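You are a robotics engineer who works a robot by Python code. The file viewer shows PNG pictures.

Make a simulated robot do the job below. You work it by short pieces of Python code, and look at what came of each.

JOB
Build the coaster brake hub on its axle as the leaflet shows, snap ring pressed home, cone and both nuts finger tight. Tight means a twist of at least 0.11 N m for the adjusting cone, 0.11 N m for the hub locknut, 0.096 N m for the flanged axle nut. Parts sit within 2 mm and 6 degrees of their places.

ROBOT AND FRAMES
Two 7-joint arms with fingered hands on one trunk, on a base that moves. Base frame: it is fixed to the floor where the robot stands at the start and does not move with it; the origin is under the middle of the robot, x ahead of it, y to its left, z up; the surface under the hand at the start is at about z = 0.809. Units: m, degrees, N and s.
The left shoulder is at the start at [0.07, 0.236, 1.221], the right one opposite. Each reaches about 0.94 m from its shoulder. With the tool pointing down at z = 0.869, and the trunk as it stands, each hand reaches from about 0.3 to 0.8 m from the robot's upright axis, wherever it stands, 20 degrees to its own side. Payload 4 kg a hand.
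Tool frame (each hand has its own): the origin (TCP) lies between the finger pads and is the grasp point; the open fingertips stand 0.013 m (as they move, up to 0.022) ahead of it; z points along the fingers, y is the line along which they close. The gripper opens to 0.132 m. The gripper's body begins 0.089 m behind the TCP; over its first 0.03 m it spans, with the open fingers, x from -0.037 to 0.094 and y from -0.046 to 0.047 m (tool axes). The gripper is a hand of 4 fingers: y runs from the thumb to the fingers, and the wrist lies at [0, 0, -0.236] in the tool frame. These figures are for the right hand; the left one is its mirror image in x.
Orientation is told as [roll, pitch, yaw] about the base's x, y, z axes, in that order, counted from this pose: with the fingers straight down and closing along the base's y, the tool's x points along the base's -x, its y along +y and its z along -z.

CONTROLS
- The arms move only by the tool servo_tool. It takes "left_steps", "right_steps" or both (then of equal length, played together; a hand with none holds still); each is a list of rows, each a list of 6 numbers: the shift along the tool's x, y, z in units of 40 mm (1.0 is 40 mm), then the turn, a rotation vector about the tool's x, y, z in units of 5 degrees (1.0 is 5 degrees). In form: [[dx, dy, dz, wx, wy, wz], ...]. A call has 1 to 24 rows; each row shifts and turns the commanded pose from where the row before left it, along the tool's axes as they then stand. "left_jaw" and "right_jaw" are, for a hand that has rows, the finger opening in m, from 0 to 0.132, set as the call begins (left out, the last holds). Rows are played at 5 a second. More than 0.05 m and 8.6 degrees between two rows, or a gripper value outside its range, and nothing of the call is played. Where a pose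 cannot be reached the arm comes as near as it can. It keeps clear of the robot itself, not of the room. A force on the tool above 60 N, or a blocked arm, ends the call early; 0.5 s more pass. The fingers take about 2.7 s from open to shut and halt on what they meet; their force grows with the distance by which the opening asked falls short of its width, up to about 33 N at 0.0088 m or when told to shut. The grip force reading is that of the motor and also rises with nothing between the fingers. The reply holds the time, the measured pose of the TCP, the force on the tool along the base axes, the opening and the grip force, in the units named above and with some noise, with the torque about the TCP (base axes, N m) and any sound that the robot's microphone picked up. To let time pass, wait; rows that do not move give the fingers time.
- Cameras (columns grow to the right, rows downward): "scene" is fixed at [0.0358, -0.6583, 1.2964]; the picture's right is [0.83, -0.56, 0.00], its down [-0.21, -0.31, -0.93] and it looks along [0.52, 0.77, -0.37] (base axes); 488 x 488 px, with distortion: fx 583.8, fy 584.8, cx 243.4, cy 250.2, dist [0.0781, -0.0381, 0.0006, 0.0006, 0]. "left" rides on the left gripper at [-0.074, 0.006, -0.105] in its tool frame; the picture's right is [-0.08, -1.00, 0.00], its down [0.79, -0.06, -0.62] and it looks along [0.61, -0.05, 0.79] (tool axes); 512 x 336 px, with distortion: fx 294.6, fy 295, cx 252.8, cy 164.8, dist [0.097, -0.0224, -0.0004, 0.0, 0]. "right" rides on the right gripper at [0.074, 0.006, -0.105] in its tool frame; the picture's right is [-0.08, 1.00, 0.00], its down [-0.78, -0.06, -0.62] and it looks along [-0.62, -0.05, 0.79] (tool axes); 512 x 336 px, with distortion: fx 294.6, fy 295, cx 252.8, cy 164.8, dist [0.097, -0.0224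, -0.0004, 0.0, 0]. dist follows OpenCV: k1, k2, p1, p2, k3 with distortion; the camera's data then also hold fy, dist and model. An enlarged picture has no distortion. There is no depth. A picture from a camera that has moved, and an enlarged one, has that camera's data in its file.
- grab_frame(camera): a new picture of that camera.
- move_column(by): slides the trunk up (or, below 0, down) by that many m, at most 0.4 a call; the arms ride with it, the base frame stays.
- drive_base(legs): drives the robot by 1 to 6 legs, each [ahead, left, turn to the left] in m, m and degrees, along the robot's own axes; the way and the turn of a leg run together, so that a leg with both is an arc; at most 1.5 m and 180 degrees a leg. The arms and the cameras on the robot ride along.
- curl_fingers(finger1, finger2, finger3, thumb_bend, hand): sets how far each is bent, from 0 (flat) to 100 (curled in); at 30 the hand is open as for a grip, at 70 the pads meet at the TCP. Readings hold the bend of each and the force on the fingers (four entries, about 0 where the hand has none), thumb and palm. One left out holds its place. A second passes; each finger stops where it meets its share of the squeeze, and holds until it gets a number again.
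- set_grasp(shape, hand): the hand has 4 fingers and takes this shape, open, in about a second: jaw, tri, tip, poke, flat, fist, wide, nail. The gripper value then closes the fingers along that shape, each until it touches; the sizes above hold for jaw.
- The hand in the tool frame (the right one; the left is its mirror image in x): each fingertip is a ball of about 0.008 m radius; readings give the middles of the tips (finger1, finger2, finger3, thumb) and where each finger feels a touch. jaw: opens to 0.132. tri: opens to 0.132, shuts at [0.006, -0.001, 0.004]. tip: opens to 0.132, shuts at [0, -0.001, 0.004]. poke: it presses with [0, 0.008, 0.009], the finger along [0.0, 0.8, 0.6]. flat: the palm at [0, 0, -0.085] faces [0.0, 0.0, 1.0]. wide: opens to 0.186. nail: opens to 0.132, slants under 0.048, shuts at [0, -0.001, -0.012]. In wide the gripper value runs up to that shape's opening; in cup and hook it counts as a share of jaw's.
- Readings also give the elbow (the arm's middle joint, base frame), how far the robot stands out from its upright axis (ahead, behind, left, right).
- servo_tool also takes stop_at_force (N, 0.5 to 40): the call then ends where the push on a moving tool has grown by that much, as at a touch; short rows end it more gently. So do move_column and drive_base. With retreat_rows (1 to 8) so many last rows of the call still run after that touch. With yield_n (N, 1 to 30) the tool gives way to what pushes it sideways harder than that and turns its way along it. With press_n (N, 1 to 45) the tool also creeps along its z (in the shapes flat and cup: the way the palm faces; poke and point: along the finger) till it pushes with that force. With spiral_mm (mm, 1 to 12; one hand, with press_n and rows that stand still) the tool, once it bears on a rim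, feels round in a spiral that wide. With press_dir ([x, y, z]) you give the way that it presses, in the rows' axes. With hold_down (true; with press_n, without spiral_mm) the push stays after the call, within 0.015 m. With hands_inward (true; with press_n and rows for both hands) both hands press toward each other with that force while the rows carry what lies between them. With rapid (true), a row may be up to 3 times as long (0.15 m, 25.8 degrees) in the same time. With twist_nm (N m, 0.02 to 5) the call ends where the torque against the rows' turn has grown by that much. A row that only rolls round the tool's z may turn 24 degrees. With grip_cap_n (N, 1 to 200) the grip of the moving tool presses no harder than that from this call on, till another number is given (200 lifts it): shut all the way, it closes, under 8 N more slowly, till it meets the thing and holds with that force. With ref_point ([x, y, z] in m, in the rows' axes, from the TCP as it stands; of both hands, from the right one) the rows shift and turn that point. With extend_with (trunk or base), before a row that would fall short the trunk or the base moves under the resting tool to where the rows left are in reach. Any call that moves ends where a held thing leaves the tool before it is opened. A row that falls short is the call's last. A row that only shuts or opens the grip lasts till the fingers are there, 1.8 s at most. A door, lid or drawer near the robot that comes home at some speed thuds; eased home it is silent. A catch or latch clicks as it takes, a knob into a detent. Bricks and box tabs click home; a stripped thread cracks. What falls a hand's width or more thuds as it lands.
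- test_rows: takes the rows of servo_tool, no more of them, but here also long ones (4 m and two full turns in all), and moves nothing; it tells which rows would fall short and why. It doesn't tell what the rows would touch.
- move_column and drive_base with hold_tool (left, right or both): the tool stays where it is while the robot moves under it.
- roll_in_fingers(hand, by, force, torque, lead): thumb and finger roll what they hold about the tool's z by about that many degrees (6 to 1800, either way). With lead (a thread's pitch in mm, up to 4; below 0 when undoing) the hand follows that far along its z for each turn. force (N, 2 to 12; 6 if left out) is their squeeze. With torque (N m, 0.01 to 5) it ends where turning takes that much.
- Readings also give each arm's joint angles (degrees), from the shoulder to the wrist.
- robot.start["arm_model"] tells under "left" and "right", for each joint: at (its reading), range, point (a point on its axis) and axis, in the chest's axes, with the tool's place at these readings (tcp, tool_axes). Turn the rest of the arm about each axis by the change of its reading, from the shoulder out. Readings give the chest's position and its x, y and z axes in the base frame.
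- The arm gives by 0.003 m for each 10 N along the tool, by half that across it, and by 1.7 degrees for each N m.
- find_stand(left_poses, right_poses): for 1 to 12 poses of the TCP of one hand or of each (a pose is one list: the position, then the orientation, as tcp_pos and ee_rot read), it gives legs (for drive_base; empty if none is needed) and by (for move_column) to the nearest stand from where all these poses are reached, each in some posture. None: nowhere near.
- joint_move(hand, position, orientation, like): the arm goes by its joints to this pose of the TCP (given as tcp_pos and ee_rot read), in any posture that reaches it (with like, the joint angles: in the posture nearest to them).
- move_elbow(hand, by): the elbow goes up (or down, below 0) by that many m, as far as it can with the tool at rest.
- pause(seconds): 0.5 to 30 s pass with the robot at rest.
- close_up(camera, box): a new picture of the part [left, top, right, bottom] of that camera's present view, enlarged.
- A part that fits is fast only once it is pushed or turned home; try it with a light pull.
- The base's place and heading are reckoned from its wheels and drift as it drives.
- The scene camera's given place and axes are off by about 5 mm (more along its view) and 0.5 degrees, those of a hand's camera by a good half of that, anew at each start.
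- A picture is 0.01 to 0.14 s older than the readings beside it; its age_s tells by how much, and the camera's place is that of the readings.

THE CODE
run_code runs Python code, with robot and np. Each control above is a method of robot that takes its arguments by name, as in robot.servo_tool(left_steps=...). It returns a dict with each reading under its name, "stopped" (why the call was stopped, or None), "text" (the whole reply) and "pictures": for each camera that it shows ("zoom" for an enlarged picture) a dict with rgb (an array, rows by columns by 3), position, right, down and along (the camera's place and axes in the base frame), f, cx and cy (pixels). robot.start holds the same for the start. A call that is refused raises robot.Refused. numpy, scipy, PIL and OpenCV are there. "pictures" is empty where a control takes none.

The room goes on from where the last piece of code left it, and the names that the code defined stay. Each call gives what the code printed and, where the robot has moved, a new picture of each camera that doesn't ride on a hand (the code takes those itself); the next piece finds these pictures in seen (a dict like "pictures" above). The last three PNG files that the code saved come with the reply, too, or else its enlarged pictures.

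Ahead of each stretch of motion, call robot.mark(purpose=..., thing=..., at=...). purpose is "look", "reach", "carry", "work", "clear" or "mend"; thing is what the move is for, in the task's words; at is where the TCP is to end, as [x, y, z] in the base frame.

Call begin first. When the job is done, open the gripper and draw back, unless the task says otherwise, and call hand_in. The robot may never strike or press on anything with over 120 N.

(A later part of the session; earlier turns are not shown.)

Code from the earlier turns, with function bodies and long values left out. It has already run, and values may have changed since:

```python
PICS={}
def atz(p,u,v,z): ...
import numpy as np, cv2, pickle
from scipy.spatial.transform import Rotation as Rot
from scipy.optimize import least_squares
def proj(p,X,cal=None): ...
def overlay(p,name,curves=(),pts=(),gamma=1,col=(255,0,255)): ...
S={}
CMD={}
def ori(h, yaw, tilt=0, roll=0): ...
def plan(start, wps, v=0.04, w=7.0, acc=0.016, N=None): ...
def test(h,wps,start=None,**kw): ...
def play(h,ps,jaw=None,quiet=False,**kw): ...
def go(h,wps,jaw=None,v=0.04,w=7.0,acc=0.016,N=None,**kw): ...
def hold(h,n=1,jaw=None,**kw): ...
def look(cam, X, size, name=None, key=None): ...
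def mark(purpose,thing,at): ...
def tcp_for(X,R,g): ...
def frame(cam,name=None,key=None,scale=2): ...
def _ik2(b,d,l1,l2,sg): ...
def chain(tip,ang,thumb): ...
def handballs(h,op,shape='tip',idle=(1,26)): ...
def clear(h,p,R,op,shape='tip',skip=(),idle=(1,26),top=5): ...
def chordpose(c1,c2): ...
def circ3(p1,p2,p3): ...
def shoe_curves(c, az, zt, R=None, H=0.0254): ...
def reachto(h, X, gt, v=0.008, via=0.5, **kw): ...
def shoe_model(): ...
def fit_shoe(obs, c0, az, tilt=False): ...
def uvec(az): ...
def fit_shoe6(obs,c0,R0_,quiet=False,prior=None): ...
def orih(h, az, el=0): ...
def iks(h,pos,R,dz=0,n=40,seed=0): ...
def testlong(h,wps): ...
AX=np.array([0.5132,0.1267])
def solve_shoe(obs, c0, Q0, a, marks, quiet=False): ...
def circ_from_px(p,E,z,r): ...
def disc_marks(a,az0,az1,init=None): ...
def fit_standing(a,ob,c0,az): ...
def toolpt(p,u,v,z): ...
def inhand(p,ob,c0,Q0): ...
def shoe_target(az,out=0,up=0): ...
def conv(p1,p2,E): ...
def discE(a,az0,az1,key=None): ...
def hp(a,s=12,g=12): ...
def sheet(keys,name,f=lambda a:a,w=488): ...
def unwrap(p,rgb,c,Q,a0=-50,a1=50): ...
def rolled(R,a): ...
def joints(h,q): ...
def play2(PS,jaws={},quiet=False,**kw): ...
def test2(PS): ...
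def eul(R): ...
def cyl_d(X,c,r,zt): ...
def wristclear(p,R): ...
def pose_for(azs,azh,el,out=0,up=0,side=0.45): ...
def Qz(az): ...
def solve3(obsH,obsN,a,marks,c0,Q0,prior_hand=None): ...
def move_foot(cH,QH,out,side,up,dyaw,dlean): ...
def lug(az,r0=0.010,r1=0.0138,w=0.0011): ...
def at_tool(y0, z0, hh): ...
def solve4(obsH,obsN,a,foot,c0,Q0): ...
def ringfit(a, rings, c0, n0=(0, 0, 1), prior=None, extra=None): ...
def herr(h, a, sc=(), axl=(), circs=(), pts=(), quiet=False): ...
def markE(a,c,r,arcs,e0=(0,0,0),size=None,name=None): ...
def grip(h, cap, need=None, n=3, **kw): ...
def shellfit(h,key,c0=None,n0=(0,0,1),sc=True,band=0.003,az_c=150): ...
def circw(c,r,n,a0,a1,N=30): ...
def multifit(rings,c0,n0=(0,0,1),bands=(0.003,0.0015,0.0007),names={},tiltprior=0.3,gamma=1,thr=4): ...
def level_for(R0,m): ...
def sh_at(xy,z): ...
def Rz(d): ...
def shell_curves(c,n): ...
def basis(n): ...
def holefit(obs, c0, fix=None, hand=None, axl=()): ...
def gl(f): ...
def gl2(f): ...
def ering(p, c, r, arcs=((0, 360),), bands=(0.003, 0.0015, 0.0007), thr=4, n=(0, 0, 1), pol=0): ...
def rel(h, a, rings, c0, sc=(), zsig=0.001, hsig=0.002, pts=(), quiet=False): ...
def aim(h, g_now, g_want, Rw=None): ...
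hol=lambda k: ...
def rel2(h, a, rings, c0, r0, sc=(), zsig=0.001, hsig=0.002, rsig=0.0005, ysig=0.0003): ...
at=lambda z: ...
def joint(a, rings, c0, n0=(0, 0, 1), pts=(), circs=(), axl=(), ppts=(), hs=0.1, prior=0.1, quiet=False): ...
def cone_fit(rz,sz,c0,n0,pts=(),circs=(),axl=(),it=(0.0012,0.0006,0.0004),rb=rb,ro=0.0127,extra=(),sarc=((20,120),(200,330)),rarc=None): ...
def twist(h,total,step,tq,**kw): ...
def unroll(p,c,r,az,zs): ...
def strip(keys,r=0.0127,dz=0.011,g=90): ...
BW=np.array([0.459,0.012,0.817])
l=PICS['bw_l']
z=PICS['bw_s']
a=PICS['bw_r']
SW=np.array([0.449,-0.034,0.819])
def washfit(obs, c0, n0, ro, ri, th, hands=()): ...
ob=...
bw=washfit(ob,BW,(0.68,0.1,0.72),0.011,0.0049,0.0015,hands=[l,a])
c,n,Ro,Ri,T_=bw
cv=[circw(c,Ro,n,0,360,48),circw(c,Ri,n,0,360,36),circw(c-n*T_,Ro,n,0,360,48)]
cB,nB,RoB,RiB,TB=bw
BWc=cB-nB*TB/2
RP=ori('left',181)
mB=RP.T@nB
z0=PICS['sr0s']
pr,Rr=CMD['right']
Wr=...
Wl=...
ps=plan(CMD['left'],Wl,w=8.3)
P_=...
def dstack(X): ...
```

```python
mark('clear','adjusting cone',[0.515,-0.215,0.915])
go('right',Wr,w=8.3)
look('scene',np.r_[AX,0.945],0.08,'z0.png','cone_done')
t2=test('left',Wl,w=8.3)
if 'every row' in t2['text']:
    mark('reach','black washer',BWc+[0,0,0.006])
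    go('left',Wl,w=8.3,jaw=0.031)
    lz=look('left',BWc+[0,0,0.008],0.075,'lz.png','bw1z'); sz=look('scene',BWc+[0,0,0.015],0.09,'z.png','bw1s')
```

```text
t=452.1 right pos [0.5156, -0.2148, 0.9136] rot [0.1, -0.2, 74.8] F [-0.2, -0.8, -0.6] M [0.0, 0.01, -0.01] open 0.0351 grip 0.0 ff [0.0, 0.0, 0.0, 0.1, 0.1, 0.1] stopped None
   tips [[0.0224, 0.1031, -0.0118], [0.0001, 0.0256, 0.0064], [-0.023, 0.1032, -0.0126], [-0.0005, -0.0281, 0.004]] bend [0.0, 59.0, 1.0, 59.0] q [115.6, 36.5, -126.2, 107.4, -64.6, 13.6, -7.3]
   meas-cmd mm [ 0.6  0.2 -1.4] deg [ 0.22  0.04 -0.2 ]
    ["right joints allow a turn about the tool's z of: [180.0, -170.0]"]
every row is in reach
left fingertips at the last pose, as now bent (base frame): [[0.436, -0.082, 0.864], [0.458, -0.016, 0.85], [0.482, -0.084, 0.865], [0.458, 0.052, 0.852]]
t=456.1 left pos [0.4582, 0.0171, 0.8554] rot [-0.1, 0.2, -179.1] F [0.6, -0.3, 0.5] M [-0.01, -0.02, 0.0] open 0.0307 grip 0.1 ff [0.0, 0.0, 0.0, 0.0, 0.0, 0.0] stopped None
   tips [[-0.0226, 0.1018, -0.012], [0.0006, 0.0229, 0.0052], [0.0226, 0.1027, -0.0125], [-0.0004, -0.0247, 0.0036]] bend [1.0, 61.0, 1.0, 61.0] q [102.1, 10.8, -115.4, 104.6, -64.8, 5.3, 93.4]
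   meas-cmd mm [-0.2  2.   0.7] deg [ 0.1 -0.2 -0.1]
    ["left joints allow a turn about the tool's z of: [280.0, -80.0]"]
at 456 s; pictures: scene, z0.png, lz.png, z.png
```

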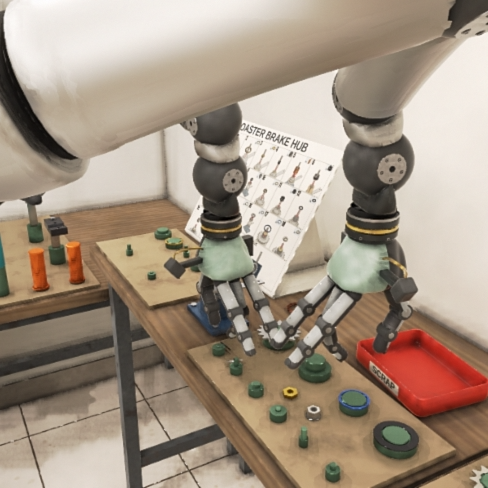

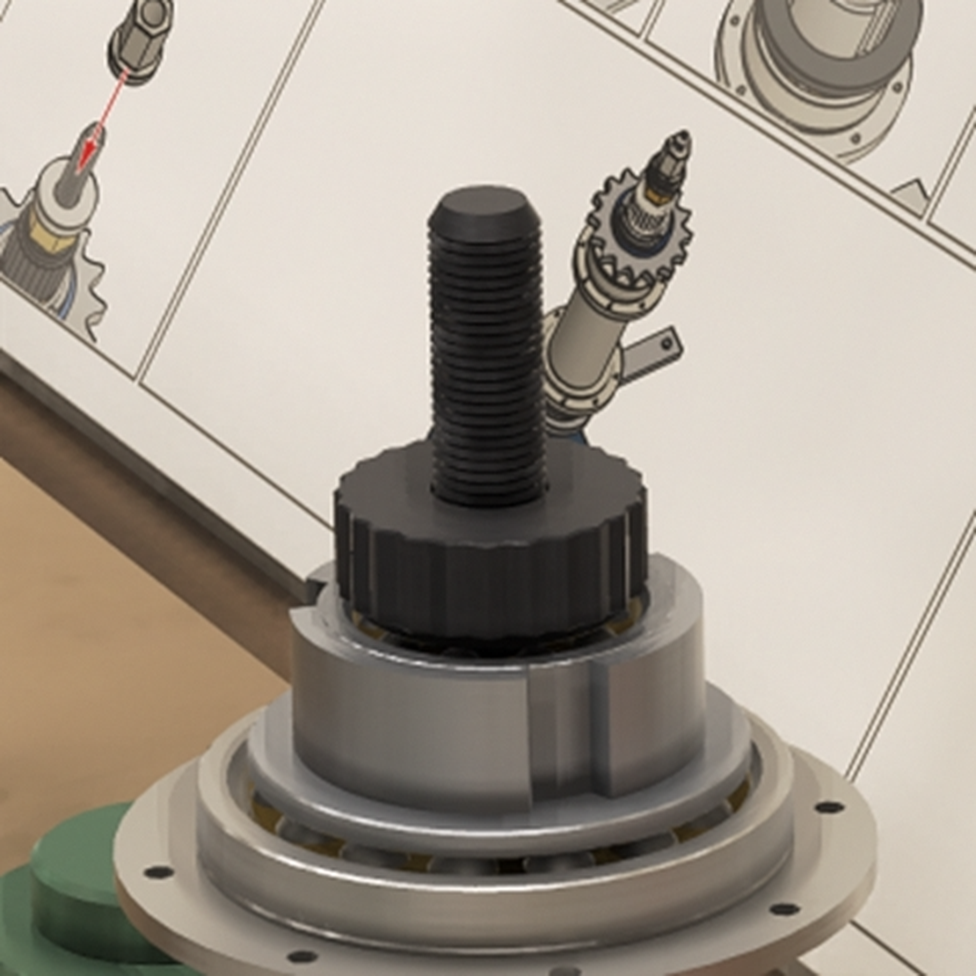

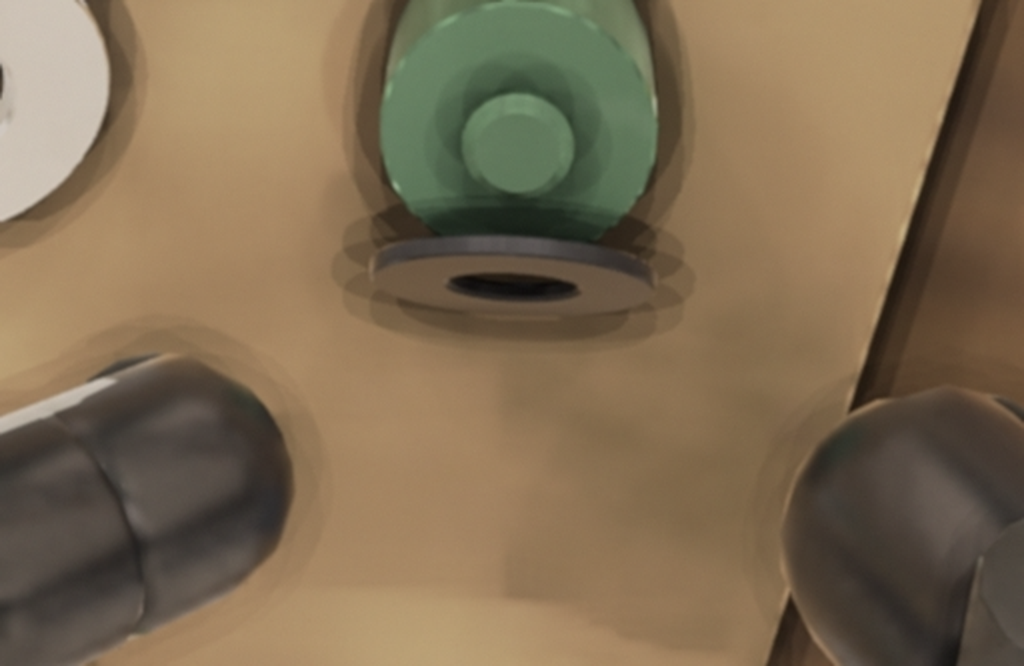

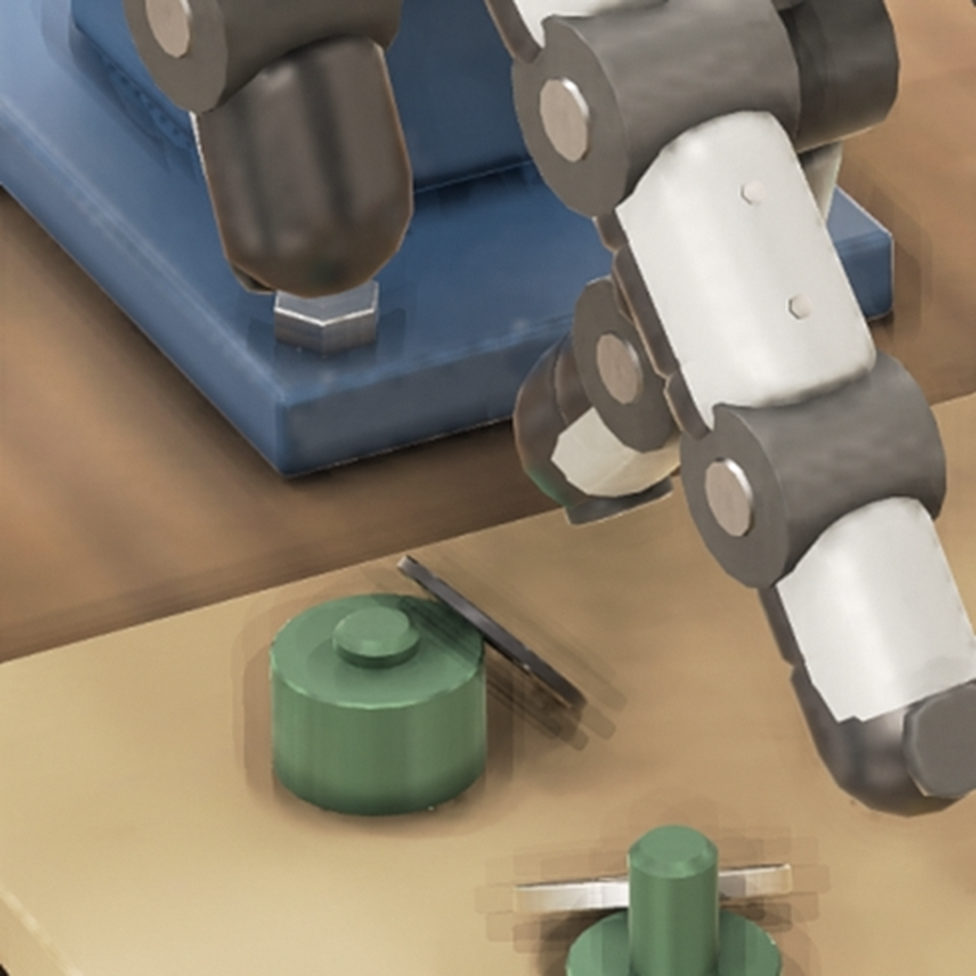

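```python
lz=PICS['bw1z']; sz=PICS['bw1s']; q,Rt=lz['tcp']; ft=np.array(S['left_fingertips'])
PG=np.array([0.4461,0.0136,0.8223])
ob2=ob+[(lz,[(372,272),(400,260),(450,253),(520,252),(600,263),(645,279),(655,289),(620,307),(550,315),(470,311),(400,296)],'o',0),(lz,[(372,262),(400,243),(450,236),(520,236),(600,246),(645,263)],'o',1),(lz,[(446,284),(480,274),(520,274),(560,281),(581,291),(550,300),(510,300),(470,295)],'i',0)]
bw2=washfit(ob2,cB,nB,RoB,RiB,TB,hands=[l,a,lz]); cB,nB,RoB,RiB,TB=bw2; BWc=cB-nB*TB/2
e=herr('left',lz,sc=[(sz,ft[3],312,197),(sz,ft[1],602,425)],pts=[(cB,514,287),(PG,519,123)])
g=Rt.T@(BWc-q-e); print('washer mid in tool',g*1000,'normal',Rt.T@nB,'board z_t',(q+e)[2]-0.8103)
overlay(sz,'o2.png',[circw(q+e+Rt@ft[i],r,sz['along'],0,360,36) for i,r in ((1,0.008),(3,0.0095))]+[circw(cB,RoB,nB,0,360,48)])
```

```text
c [0.4599 0.015  0.8192] n [0.762 0.019 0.648] tilt 49.6 az 1.4 Ro,Ri,T [10.73  5.18  1.3 ] hand [-1.6  0.4  1.1 -1.4  0.3  0.4  0.1  0.  -0.4] max 0.31
hand err [-0.7 -0.3  1.7] res [-0.06  0.21  0.19 -0.28] 0.61
washer mid in tool [ 1.7685  1.8687 38.2747] normal [ 0.7641 -0.0082 -0.6451] board z_t 0.04675672830372124
at 456 s; pictures: o2.png
```

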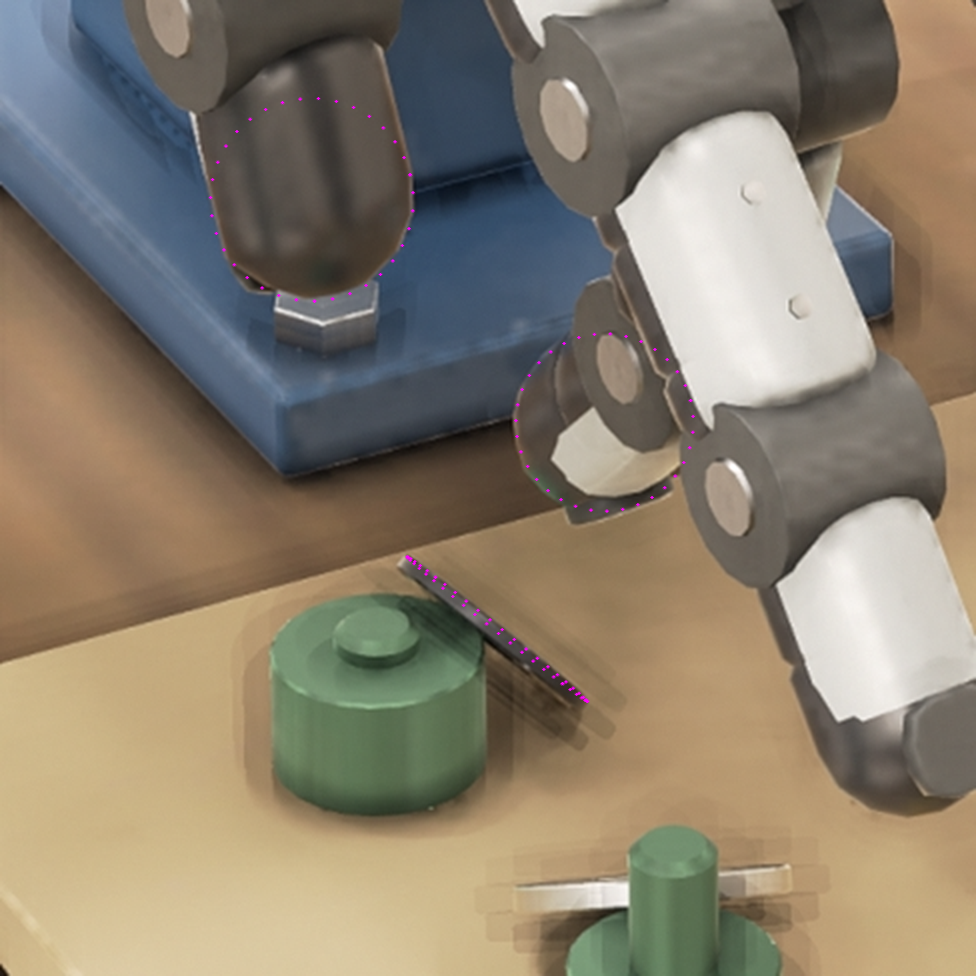

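```python
gW=np.array([0.0006,0.0,0.0062]); pg=aim('left',g,gW); pl,Rl=CMD['left']; print((pg-pl)*1000)
play('left',[(np.r_[pl[:2]+(pg-pl)[:2]*f_,pg[2]+d/1000],Rl) for f_,d in ((0.5,26),(1,19),(1,13),(1,8),(1,4),(1,1.5),(1,0))],stop_at_force=2.0)
lz=look('left',BWc+[0,0,0.0],0.06,'lz.png','bw2z'); sz=look('scene',BWc+[0,0,0.005],0.07,'z.png','bw2s')
```

```text
[  1.3303  -1.7823 -32.0714]
t=458.5 left pos [0.4604, 0.0139, 0.8235] rot [0.0, 0.4, -179.2] F [0.3, 0.1, -0.2] M [0.0, 0.0, -0.01] open 0.0307 grip 0.1 ff [0.1, 0.1, 0.0, 0.0, 0.0, 0.0] stopped stopped in row 7 (left hand): the force on the tool changed by as much as was asked; the commanded pose now lies on the row's line, as far along as the tool got
   tips [[-0.0226, 0.1018, -0.012], [0.0006, 0.0229, 0.0052], [0.0226, 0.1027, -0.0125], [-0.0004, -0.0247, 0.0036]] bend [1.0, 61.0, 1.0, 61.0] q [98.5, 9.5, -117.3, 101.7, -63.1, 2.5, 91.7]
   meas-cmd mm [0. 0. 0.] deg [0. 0. 0.]
    ["left joints allow a turn about the tool's z of: [280.0, -80.0]", "stopped in row 7 (left hand): the force on the tool changed by as much as was asked; the commanded pose now lies on the row's line, as far along as the tool got"]
at 458 s; pictures: scene, lz.png, z.png
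```

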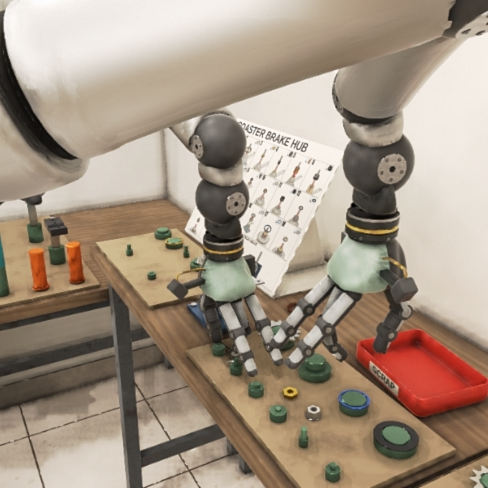

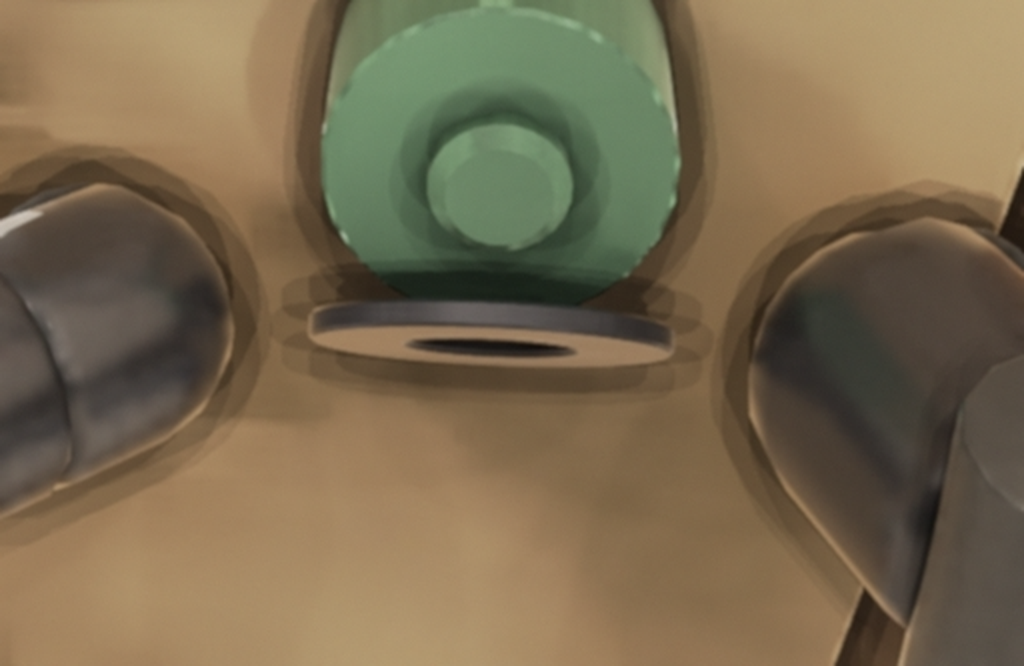

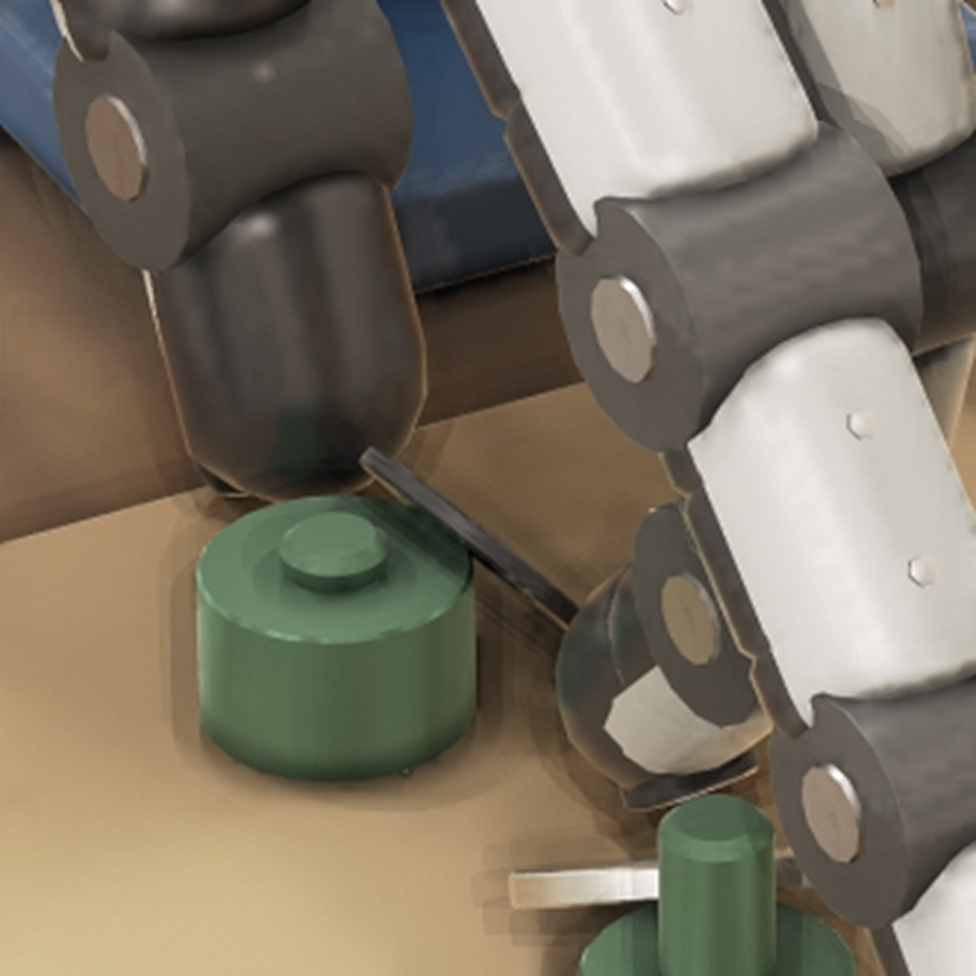

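```python
lz=PICS['bw2z']; sz=PICS['bw2s']; q,Rt=lz['tcp']; ft=np.array(S['left_fingertips'])
e=herr('left',lz,sc=[(sz,ft[3],297,370),(sz,ft[1],668,678)],pts=[(cB,492,347),(PG,501,162)])
g=Rt.T@(BWc-q-e); mB=Rt.T@nB; print('washer mid in tool',g*1000,'board z_t',(q+e)[2]-0.8103)
for b in (ft[1],ft[3]): d=b-g; print('delta',round(d@mB*1000,2),'upslope',round(d@np.array([mB[2],0,-mB[0]])*1000,2))
overlay(lz,'o1.png',[circw(q+e+Rt@ft[i],r,(q+e+Rt@ft[i]-lz['position'])/np.linalg.norm(q+e+Rt@ft[i]-lz['position']),0,360,36) for i,r in ((1,0.008),(3,0.0095))]+[circw(cB,RoB,nB,0,360,48)],pts=[q+e+Rt@ft[1],q+e+Rt@ft[3]])
```

```text
hand err [-1.1  0.7  1.4] res [-0.07  0.47  0.06 -0.31] 0.47
washer mid in tool [ 0.0183 -0.3819  6.1446] board z_t 0.014629604712096844
delta 0.86 upslope 0.35
delta 1.52 upslope 2.22
at 458 s; pictures: o1.png
```

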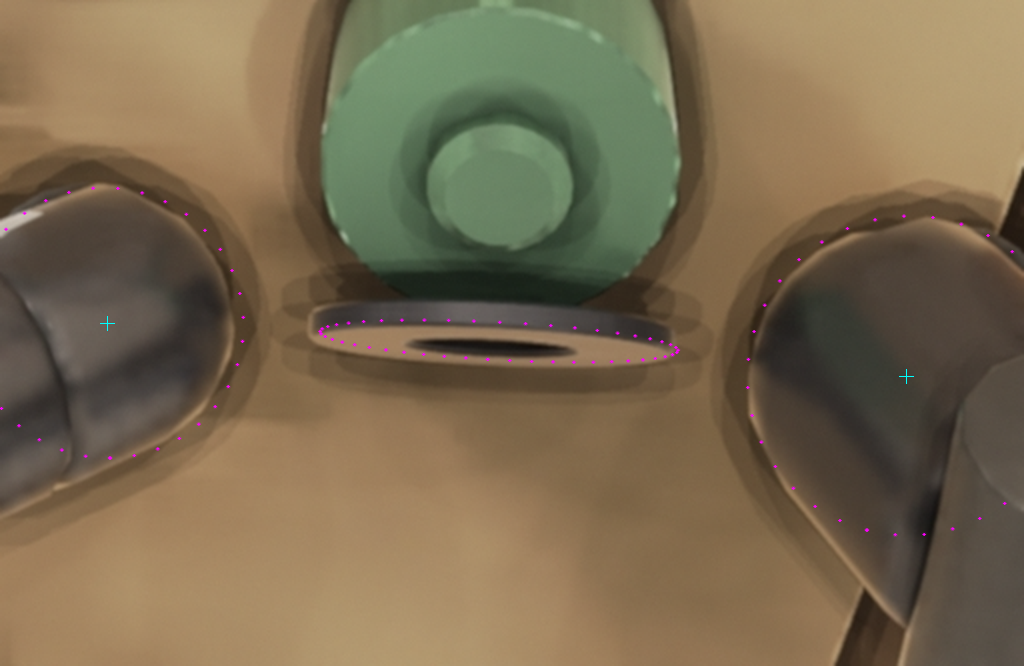

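```python
pl,Rl=CMD['left']; p1=pl+[-0.0007,0.0002,0]
play('left',[(p1,Rl)]*2,jaw=0.026)
lz=look('left',BWc+[0,0,0.0],0.06,'lz.png','bw3z'); q,Rt=lz['tcp']; ft=np.array(S['left_fingertips'])
overlay(lz,'lz.png',[],pts=[q+Rt@ft[1],q+Rt@ft[3],q+Rt@(ft[1]*.75+ft[3]*.25),q+Rt@(ft[1]*.25+ft[3]*.75),q+Rt@(ft[1]+ft[3])/2])
```

```text
t=459.5 left pos [0.4582, 0.0148, 0.8233] rot [0.0, 0.4, -179.2] F [-0.1, 0.1, 1.9] M [0.07, 0.01, 0.03] open 0.0254 grip 0.1 ff [0.0, 0.0, 0.0, 0.0, 2.0, 0.1] stopped None
   tips [[-0.0226, 0.1034, -0.0129], [-0.0007, 0.0213, 0.0045], [0.023, 0.1018, -0.0122], [-0.0011, -0.0223, 0.0043]] bend [1.0, 62.0, 1.0, 63.0] q [98.4, 9.6, -117.3, 101.9, -63.1, 2.4, 91.8]
   meas-cmd mm [-1.5  0.7 -0.2] deg [0. 0. 0.]
    ["left joints allow a turn about the tool's z of: [280.0, -80.0]"]
at 460 s; pictures: scene, lz.png
```

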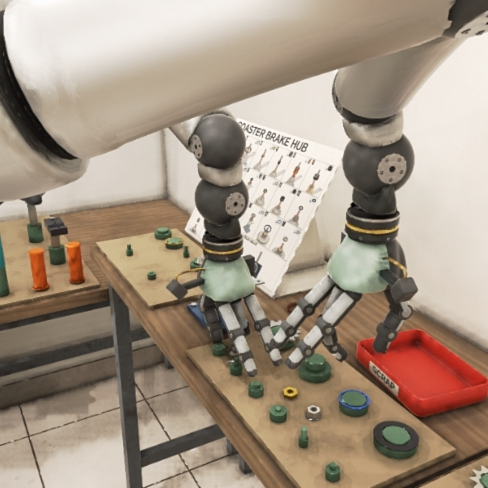

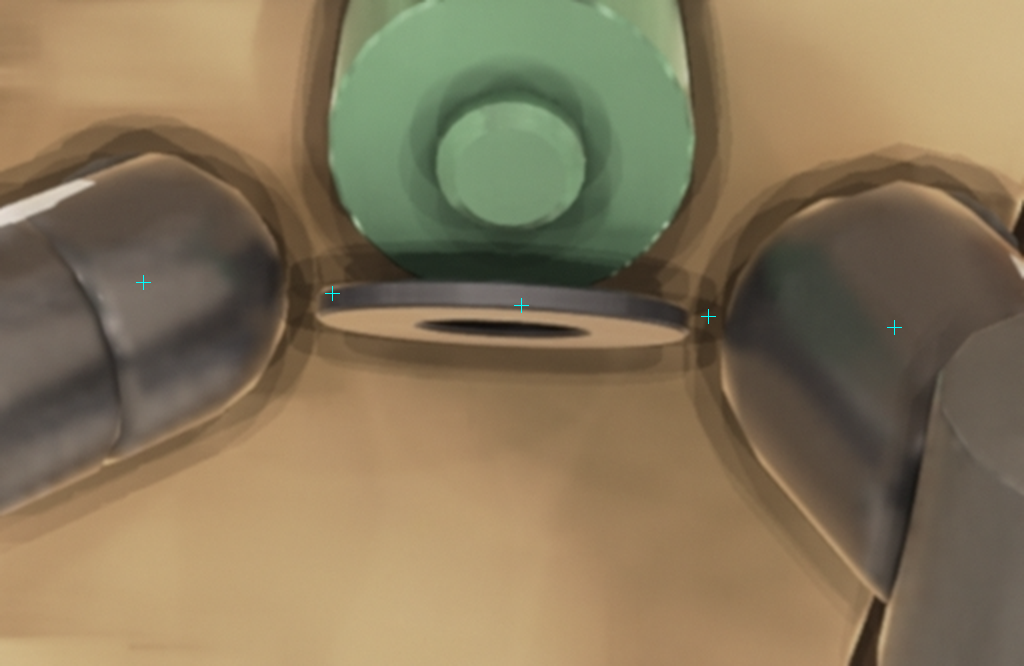

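```python
pl,Rl=CMD['left']; p1=pl+[0,0,0.0003]
play('left',[(p1,Rl)]*3,jaw=0.0,grip_cap_n=4.5)
ff=S['left_finger forces']
if not(ff[1]>2.5 and ff[4]>2.5): hold('left',2)
print(S.get('left_touch'))
lz=look('left',BWc+[0,0,0.0],0.06,'lz0.png','bw4z')
ff=S['left_finger forces']
if ff[1]>2.5 and ff[4]>2.5 and S['left_opening']>0.014:
    mark('carry','black washer',np.r_[AX,0.96])
    play('left',[(p1+np.array(d)/1000,Rl) for d in ((0.5,0,3),(1.5,0,9),(2,0,16),(2,0,20))])
    lz=look('left',BWc+[0,0,0.02],0.06,'lz.png','bw5z'); sz=look('scene',BWc+[0,0,0.015],0.07,'z.png','bw5s')
```

```text
t=461.0 left pos [0.4578, 0.0145, 0.8233] rot [0.0, 0.4, -179.2] F [-0.5, 0.1, 2.5] M [0.03, 0.01, 0.0] open 0.0171 grip 3.0 ff [0.0, 2.9, 0.0, 0.0, 4.4, 0.1] stopped None
   tips [[-0.0232, 0.0899, -0.0034], [-0.0009, 0.0173, 0.0047], [0.0227, 0.092, -0.003], [-0.0005, -0.0181, 0.0044]] bend [15.0, 64.0, 11.0, 65.0] q [98.4, 9.5, -117.2, 101.9, -63.1, 2.4, 91.9]
   meas-cmd mm [-1.9  0.4 -0.5] deg [0. 0. 0.]
    ["left joints allow a turn about the tool's z of: [280.0, -80.0]"]
[None, [0.0006, 0.0122, 0.0057], None, [0.0001, -0.0119, 0.0069]]
t=462.2 left pos [0.4596, 0.0144, 0.844] rot [0.0, 0.4, -179.1] F [0.3, 0.5, -0.4] M [-0.03, 0.01, 0.0] open 0.0171 grip 3.2 ff [0.0, 3.1, 0.0, 0.1, 3.2, 0.1] stopped None
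   tips [[-0.0235, 0.0909, -0.0024], [0.0001, 0.0166, 0.0045], [0.023, 0.094, -0.005], [-0.0005, -0.0181, 0.0044]] bend [13.0, 64.0, 9.0, 65.0] q [100.4, 10.4, -115.6, 103.1, -64.6, 4.1, 92.3]
   meas-cmd mm [-2.1  0.3  0.2] deg [-0.   0.   0.1]
    ["left joints allow a turn about the tool's z of: [280.0, -80.0]"]
at 462 s; pictures: scene, lz0.png, lz.png, z.png
```

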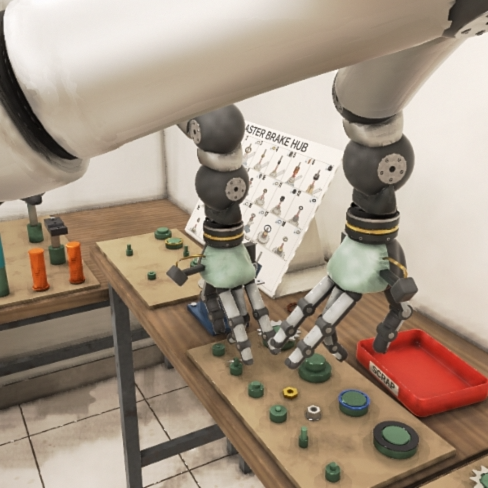

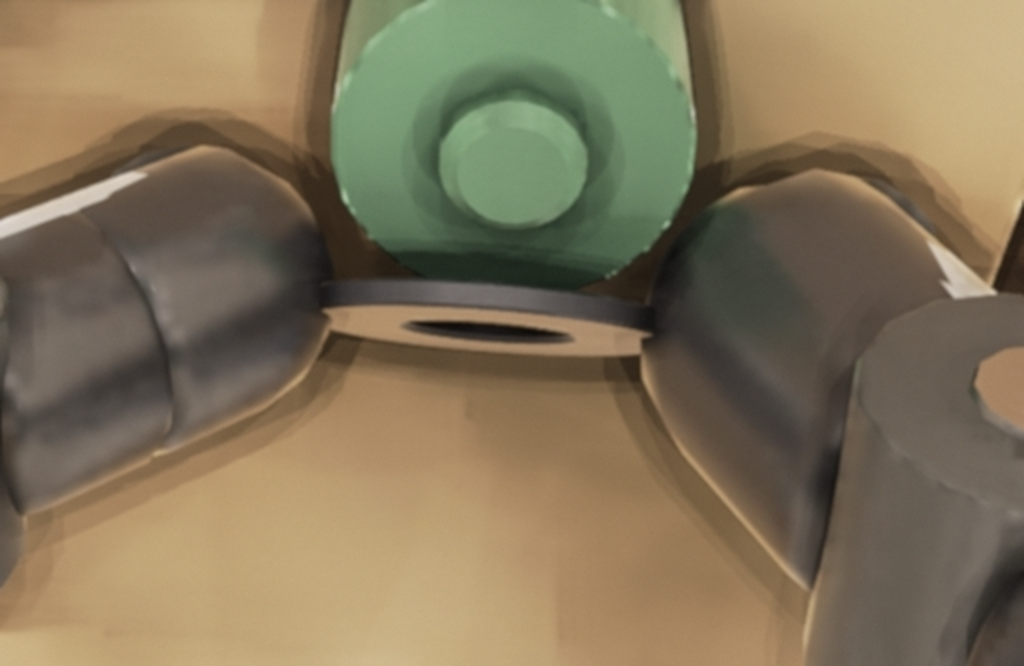

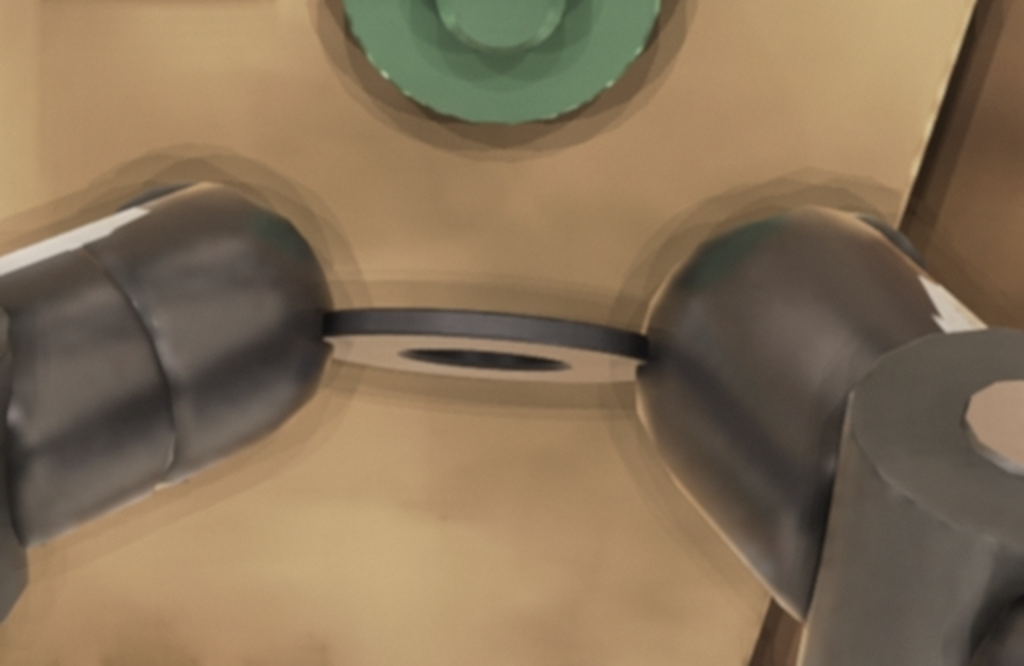

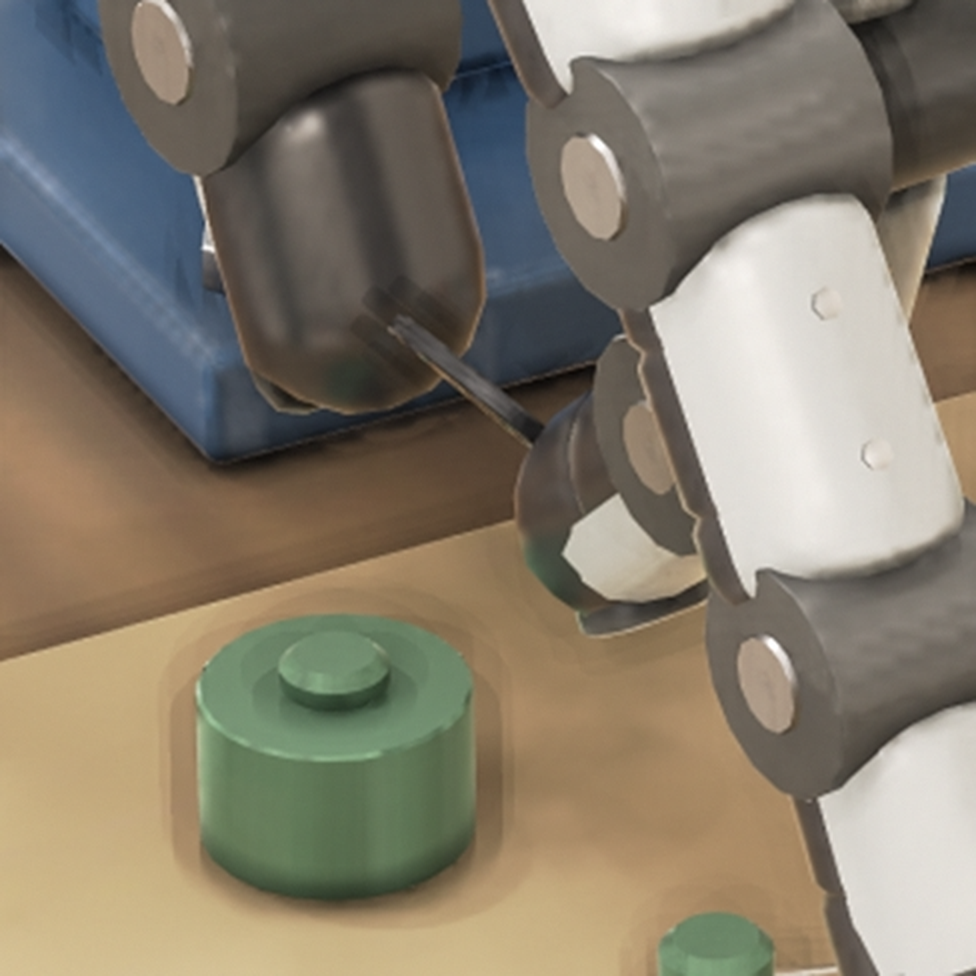

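```python
lz=PICS['bw5z']; sz=PICS['bw5s']; q,Rt=lz['tcp']
gW=np.array([0.0011,0.0002,0.0061]); mW=np.array([0.765,-0.015,-0.645]); mW/=np.linalg.norm(mW)
print(proj(lz,q+Rt@(gW+mW*0.0007)), 'seen 487,360')
RW=level_for(ori('left',120),mW); pl,Rl=CMD['left']
from scipy.spatial.transform import Slerp
def mix(A,B,f): return Slerp([0,1],Rot.from_matrix([A,B]))(f).as_matrix()
at=lambda z:tcp_for(np.r_[AX,z],RW,gW)
W=[(np.array([0.455,0.02,0.91]),mix(Rl,RW,0.15),0.03),(np.array([0.468,0.085,0.995]),mix(Rl,RW,0.7),0.03),(at(0.995),RW,0.006),(at(0.9785),RW)]
ps=plan(CMD['left'],W,acc=0.012); print(len(ps))
P2=P_+[(0.023,0.078,0.004,0.009),(-0.023,0.078,0.004,0.009),(-0.074,0.006,-0.105,0.025)]
print([round(min(dstack(p_+R_@np.array(g_[:3]))-g_[3] for g_ in P2)*1000) for p_,R_ in ps]); t=test('left',W,acc=0.012)
```

```text
[498.989  354.4575] seen 487,360
17
[23, 23, 32, 32, 31, 31, 25, 22, 26, 22, 17, 12, 14, 20, 25, 18, 15]
every row is in reach
left fingertips at the last pose, as now bent (base frame): [[0.423, 0.102, 0.965], [0.497, 0.121, 0.978], [0.434, 0.076, 1.001], [0.527, 0.139, 0.979]]
at 462 s; pictures: scene
```

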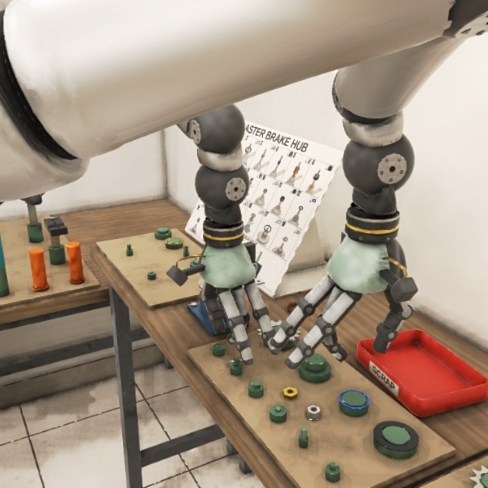

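```python
gW=np.array([0.0013,0.0008,0.0059])
W=W[:2]+[(at(0.995),RW,0.006),(at(0.9785),RW)]
go('left',W,acc=0.012)
lz=look('left',np.r_[AX,0.972],0.06,'lz.png','bw6z'); sz=look('scene',np.r_[AX,0.972],0.06,'z.png','bw6s')
```

```text
t=466.0 left pos [0.5107, 0.1327, 0.9808] rot [-1.4, 50.1, 119.2] F [0.1, 0.0, 0.0] M [-0.01, 0.05, 0.0] open 0.0171 grip 3.3 ff [0.0, 3.0, 0.0, 0.0, 2.9, 0.0] stopped None
   tips [[-0.0235, 0.0909, -0.0024], [0.0001, 0.0166, 0.0045], [0.023, 0.094, -0.005], [-0.0005, -0.0181, 0.0044]] bend [13.0, 64.0, 9.0, 65.0] q [104.4, 70.8, -114.6, 129.1, -28.5, -0.6, -5.1]
   meas-cmd mm [-0.4  1.  -0.5] deg [-0.19 -0.16 -0.13]
    ["left joints allow a turn about the tool's z of: [170.0, -170.0]"]
at 466 s; pictures: scene, lz.png, z.png
```

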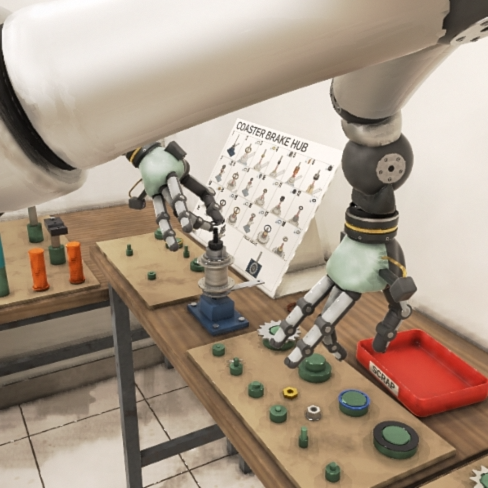

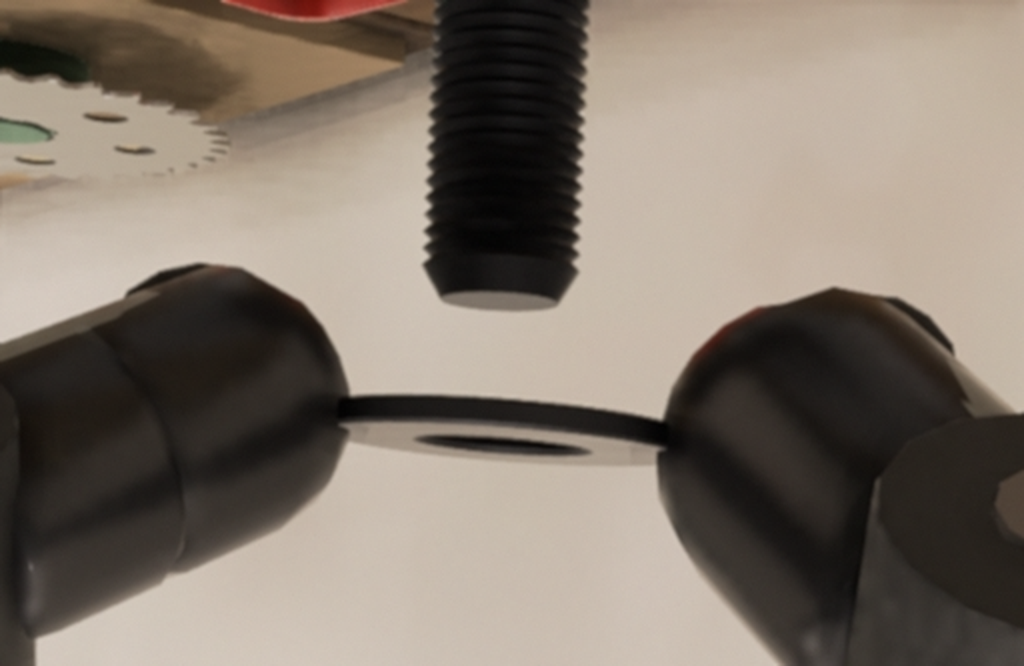

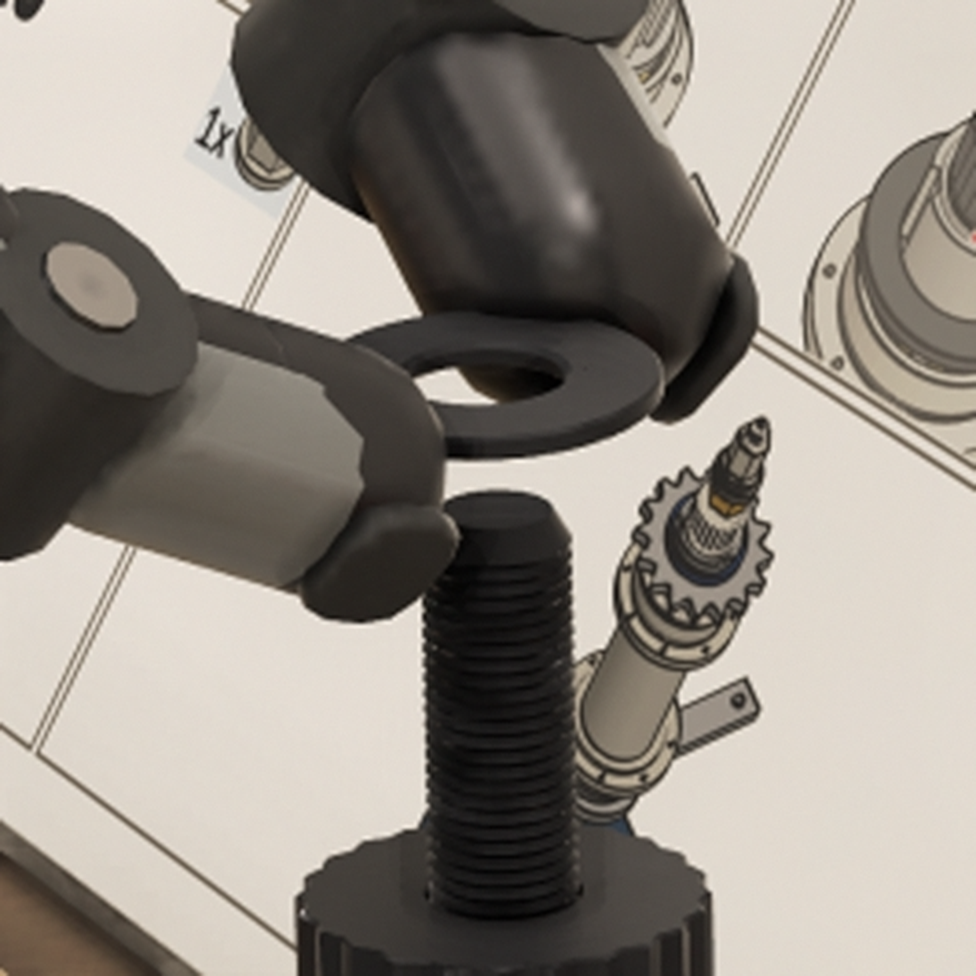

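```python
pl,Rl=CMD['left']; p1=pl+[0,-0.0008,0]
play('left',[(p1-[0,0,d/1000],Rl) for d in (1,3,5,6.5,8,9.5,11,14,17,20,22.5)],stop_at_force=1.3)
lz=look('left',np.r_[AX,0.958],0.06,'lz.png','bw7z'); sz=look('scene',np.r_[AX,0.958],0.06,'z.png','bw7s')
```

```text
t=468.3 left pos [0.5101, 0.132, 0.9684] rot [-1.3, 49.9, 119.1] F [0.3, 0.4, -0.1] M [0.0, 0.03, 0.0] open 0.014 grip 3.5 ff [0.0, 0.5, 0.0, 0.0, 0.0, 0.1] stopped stopped in row 10 (left hand): the held thing left the tool; the commanded pose is now the measured one
   tips [[-0.0235, 0.0909, -0.0024], [-0.0006, 0.0121, 0.0045], [0.023, 0.094, -0.005], [0.0, -0.0126, 0.0013]] bend [13.0, 68.0, 9.0, 66.0] q [102.3, 70.6, -115.0, 128.5, -27.0, -1.4, -6.8]
   meas-cmd mm [0. 0. 0.] deg [0. 0. 0.]
    ["left joints allow a turn about the tool's z of: [170.0, -180.0]", 'heard: thud', 'stopped in row 10 (left hand): the held thing left the tool; the commanded pose is now the measured one']
at 469 s; pictures: scene, lz.png, z.png
```

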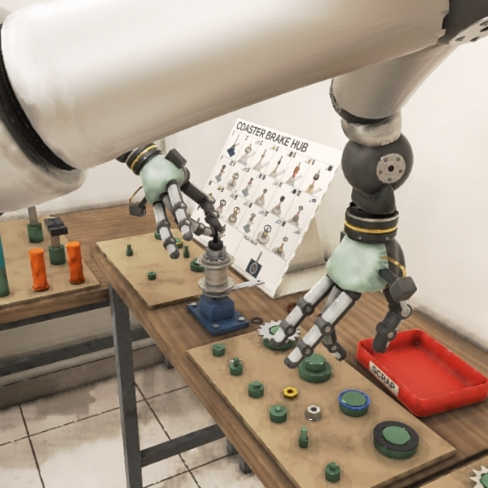

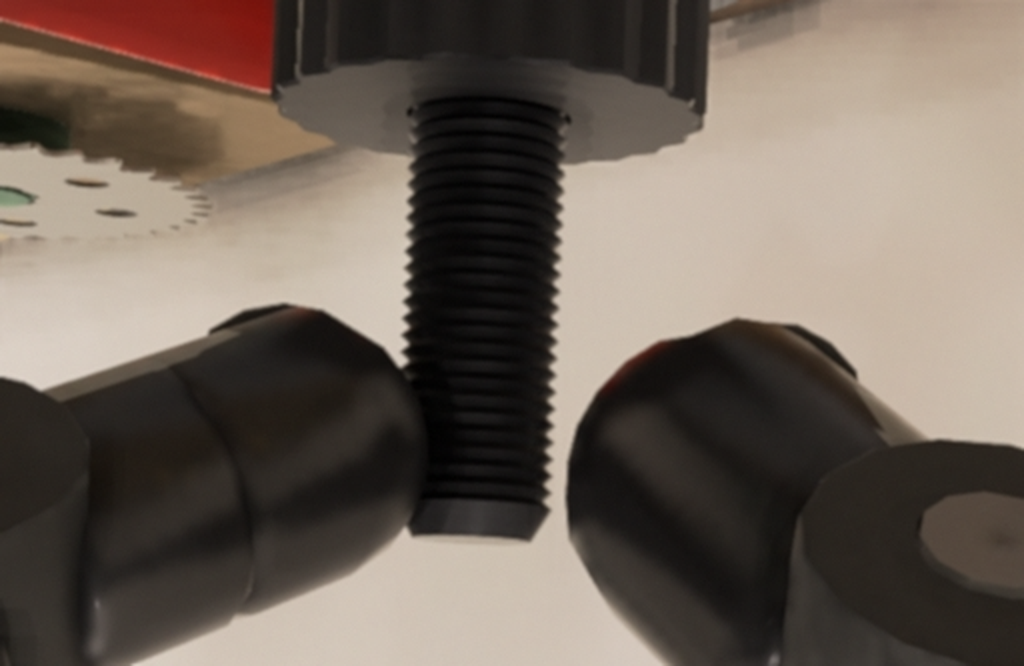

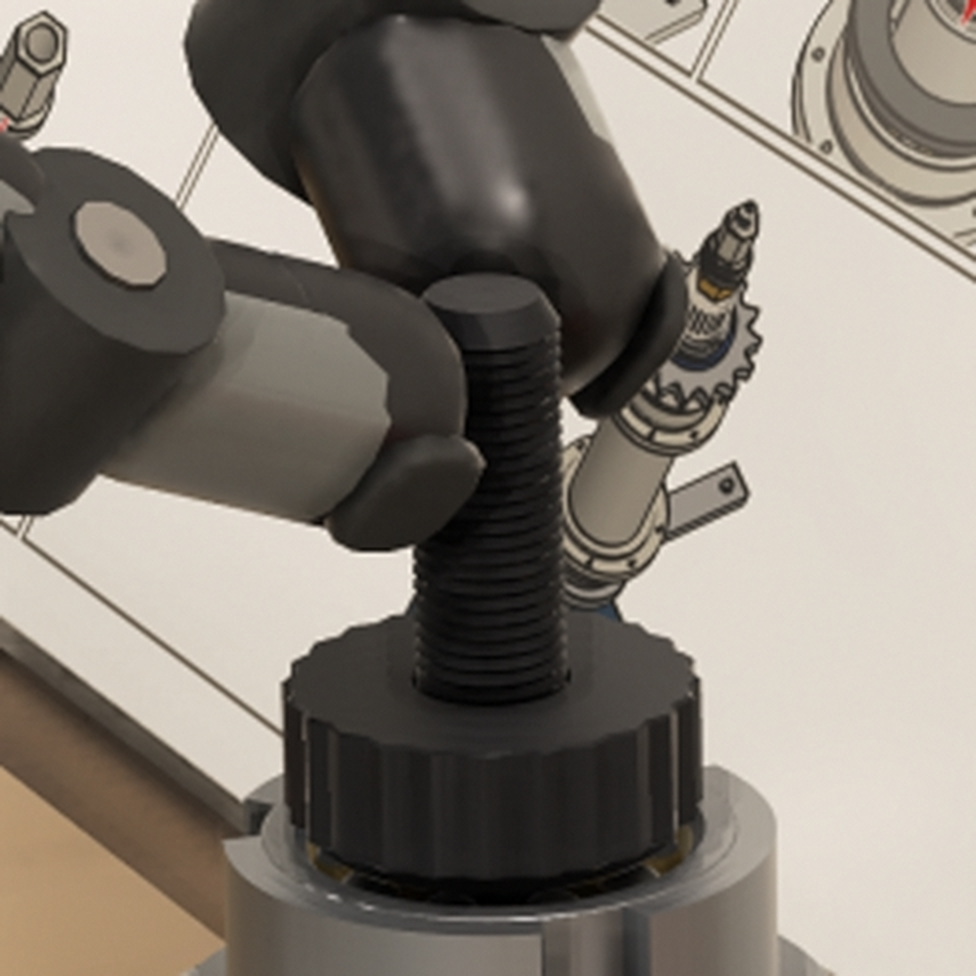

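```python
S.pop('heard',None)
s=frame('scene','s.png','s_drop'); X=atz(s,512,642,0.802); print(X)
z=look('scene',X,0.10,'z.png','bw8s'); r=frame('right','r.png','bw8r')
```

```text
[0.5625 0.078  0.802 ]
at 469 s; pictures: s.png, z.png, r.png
```

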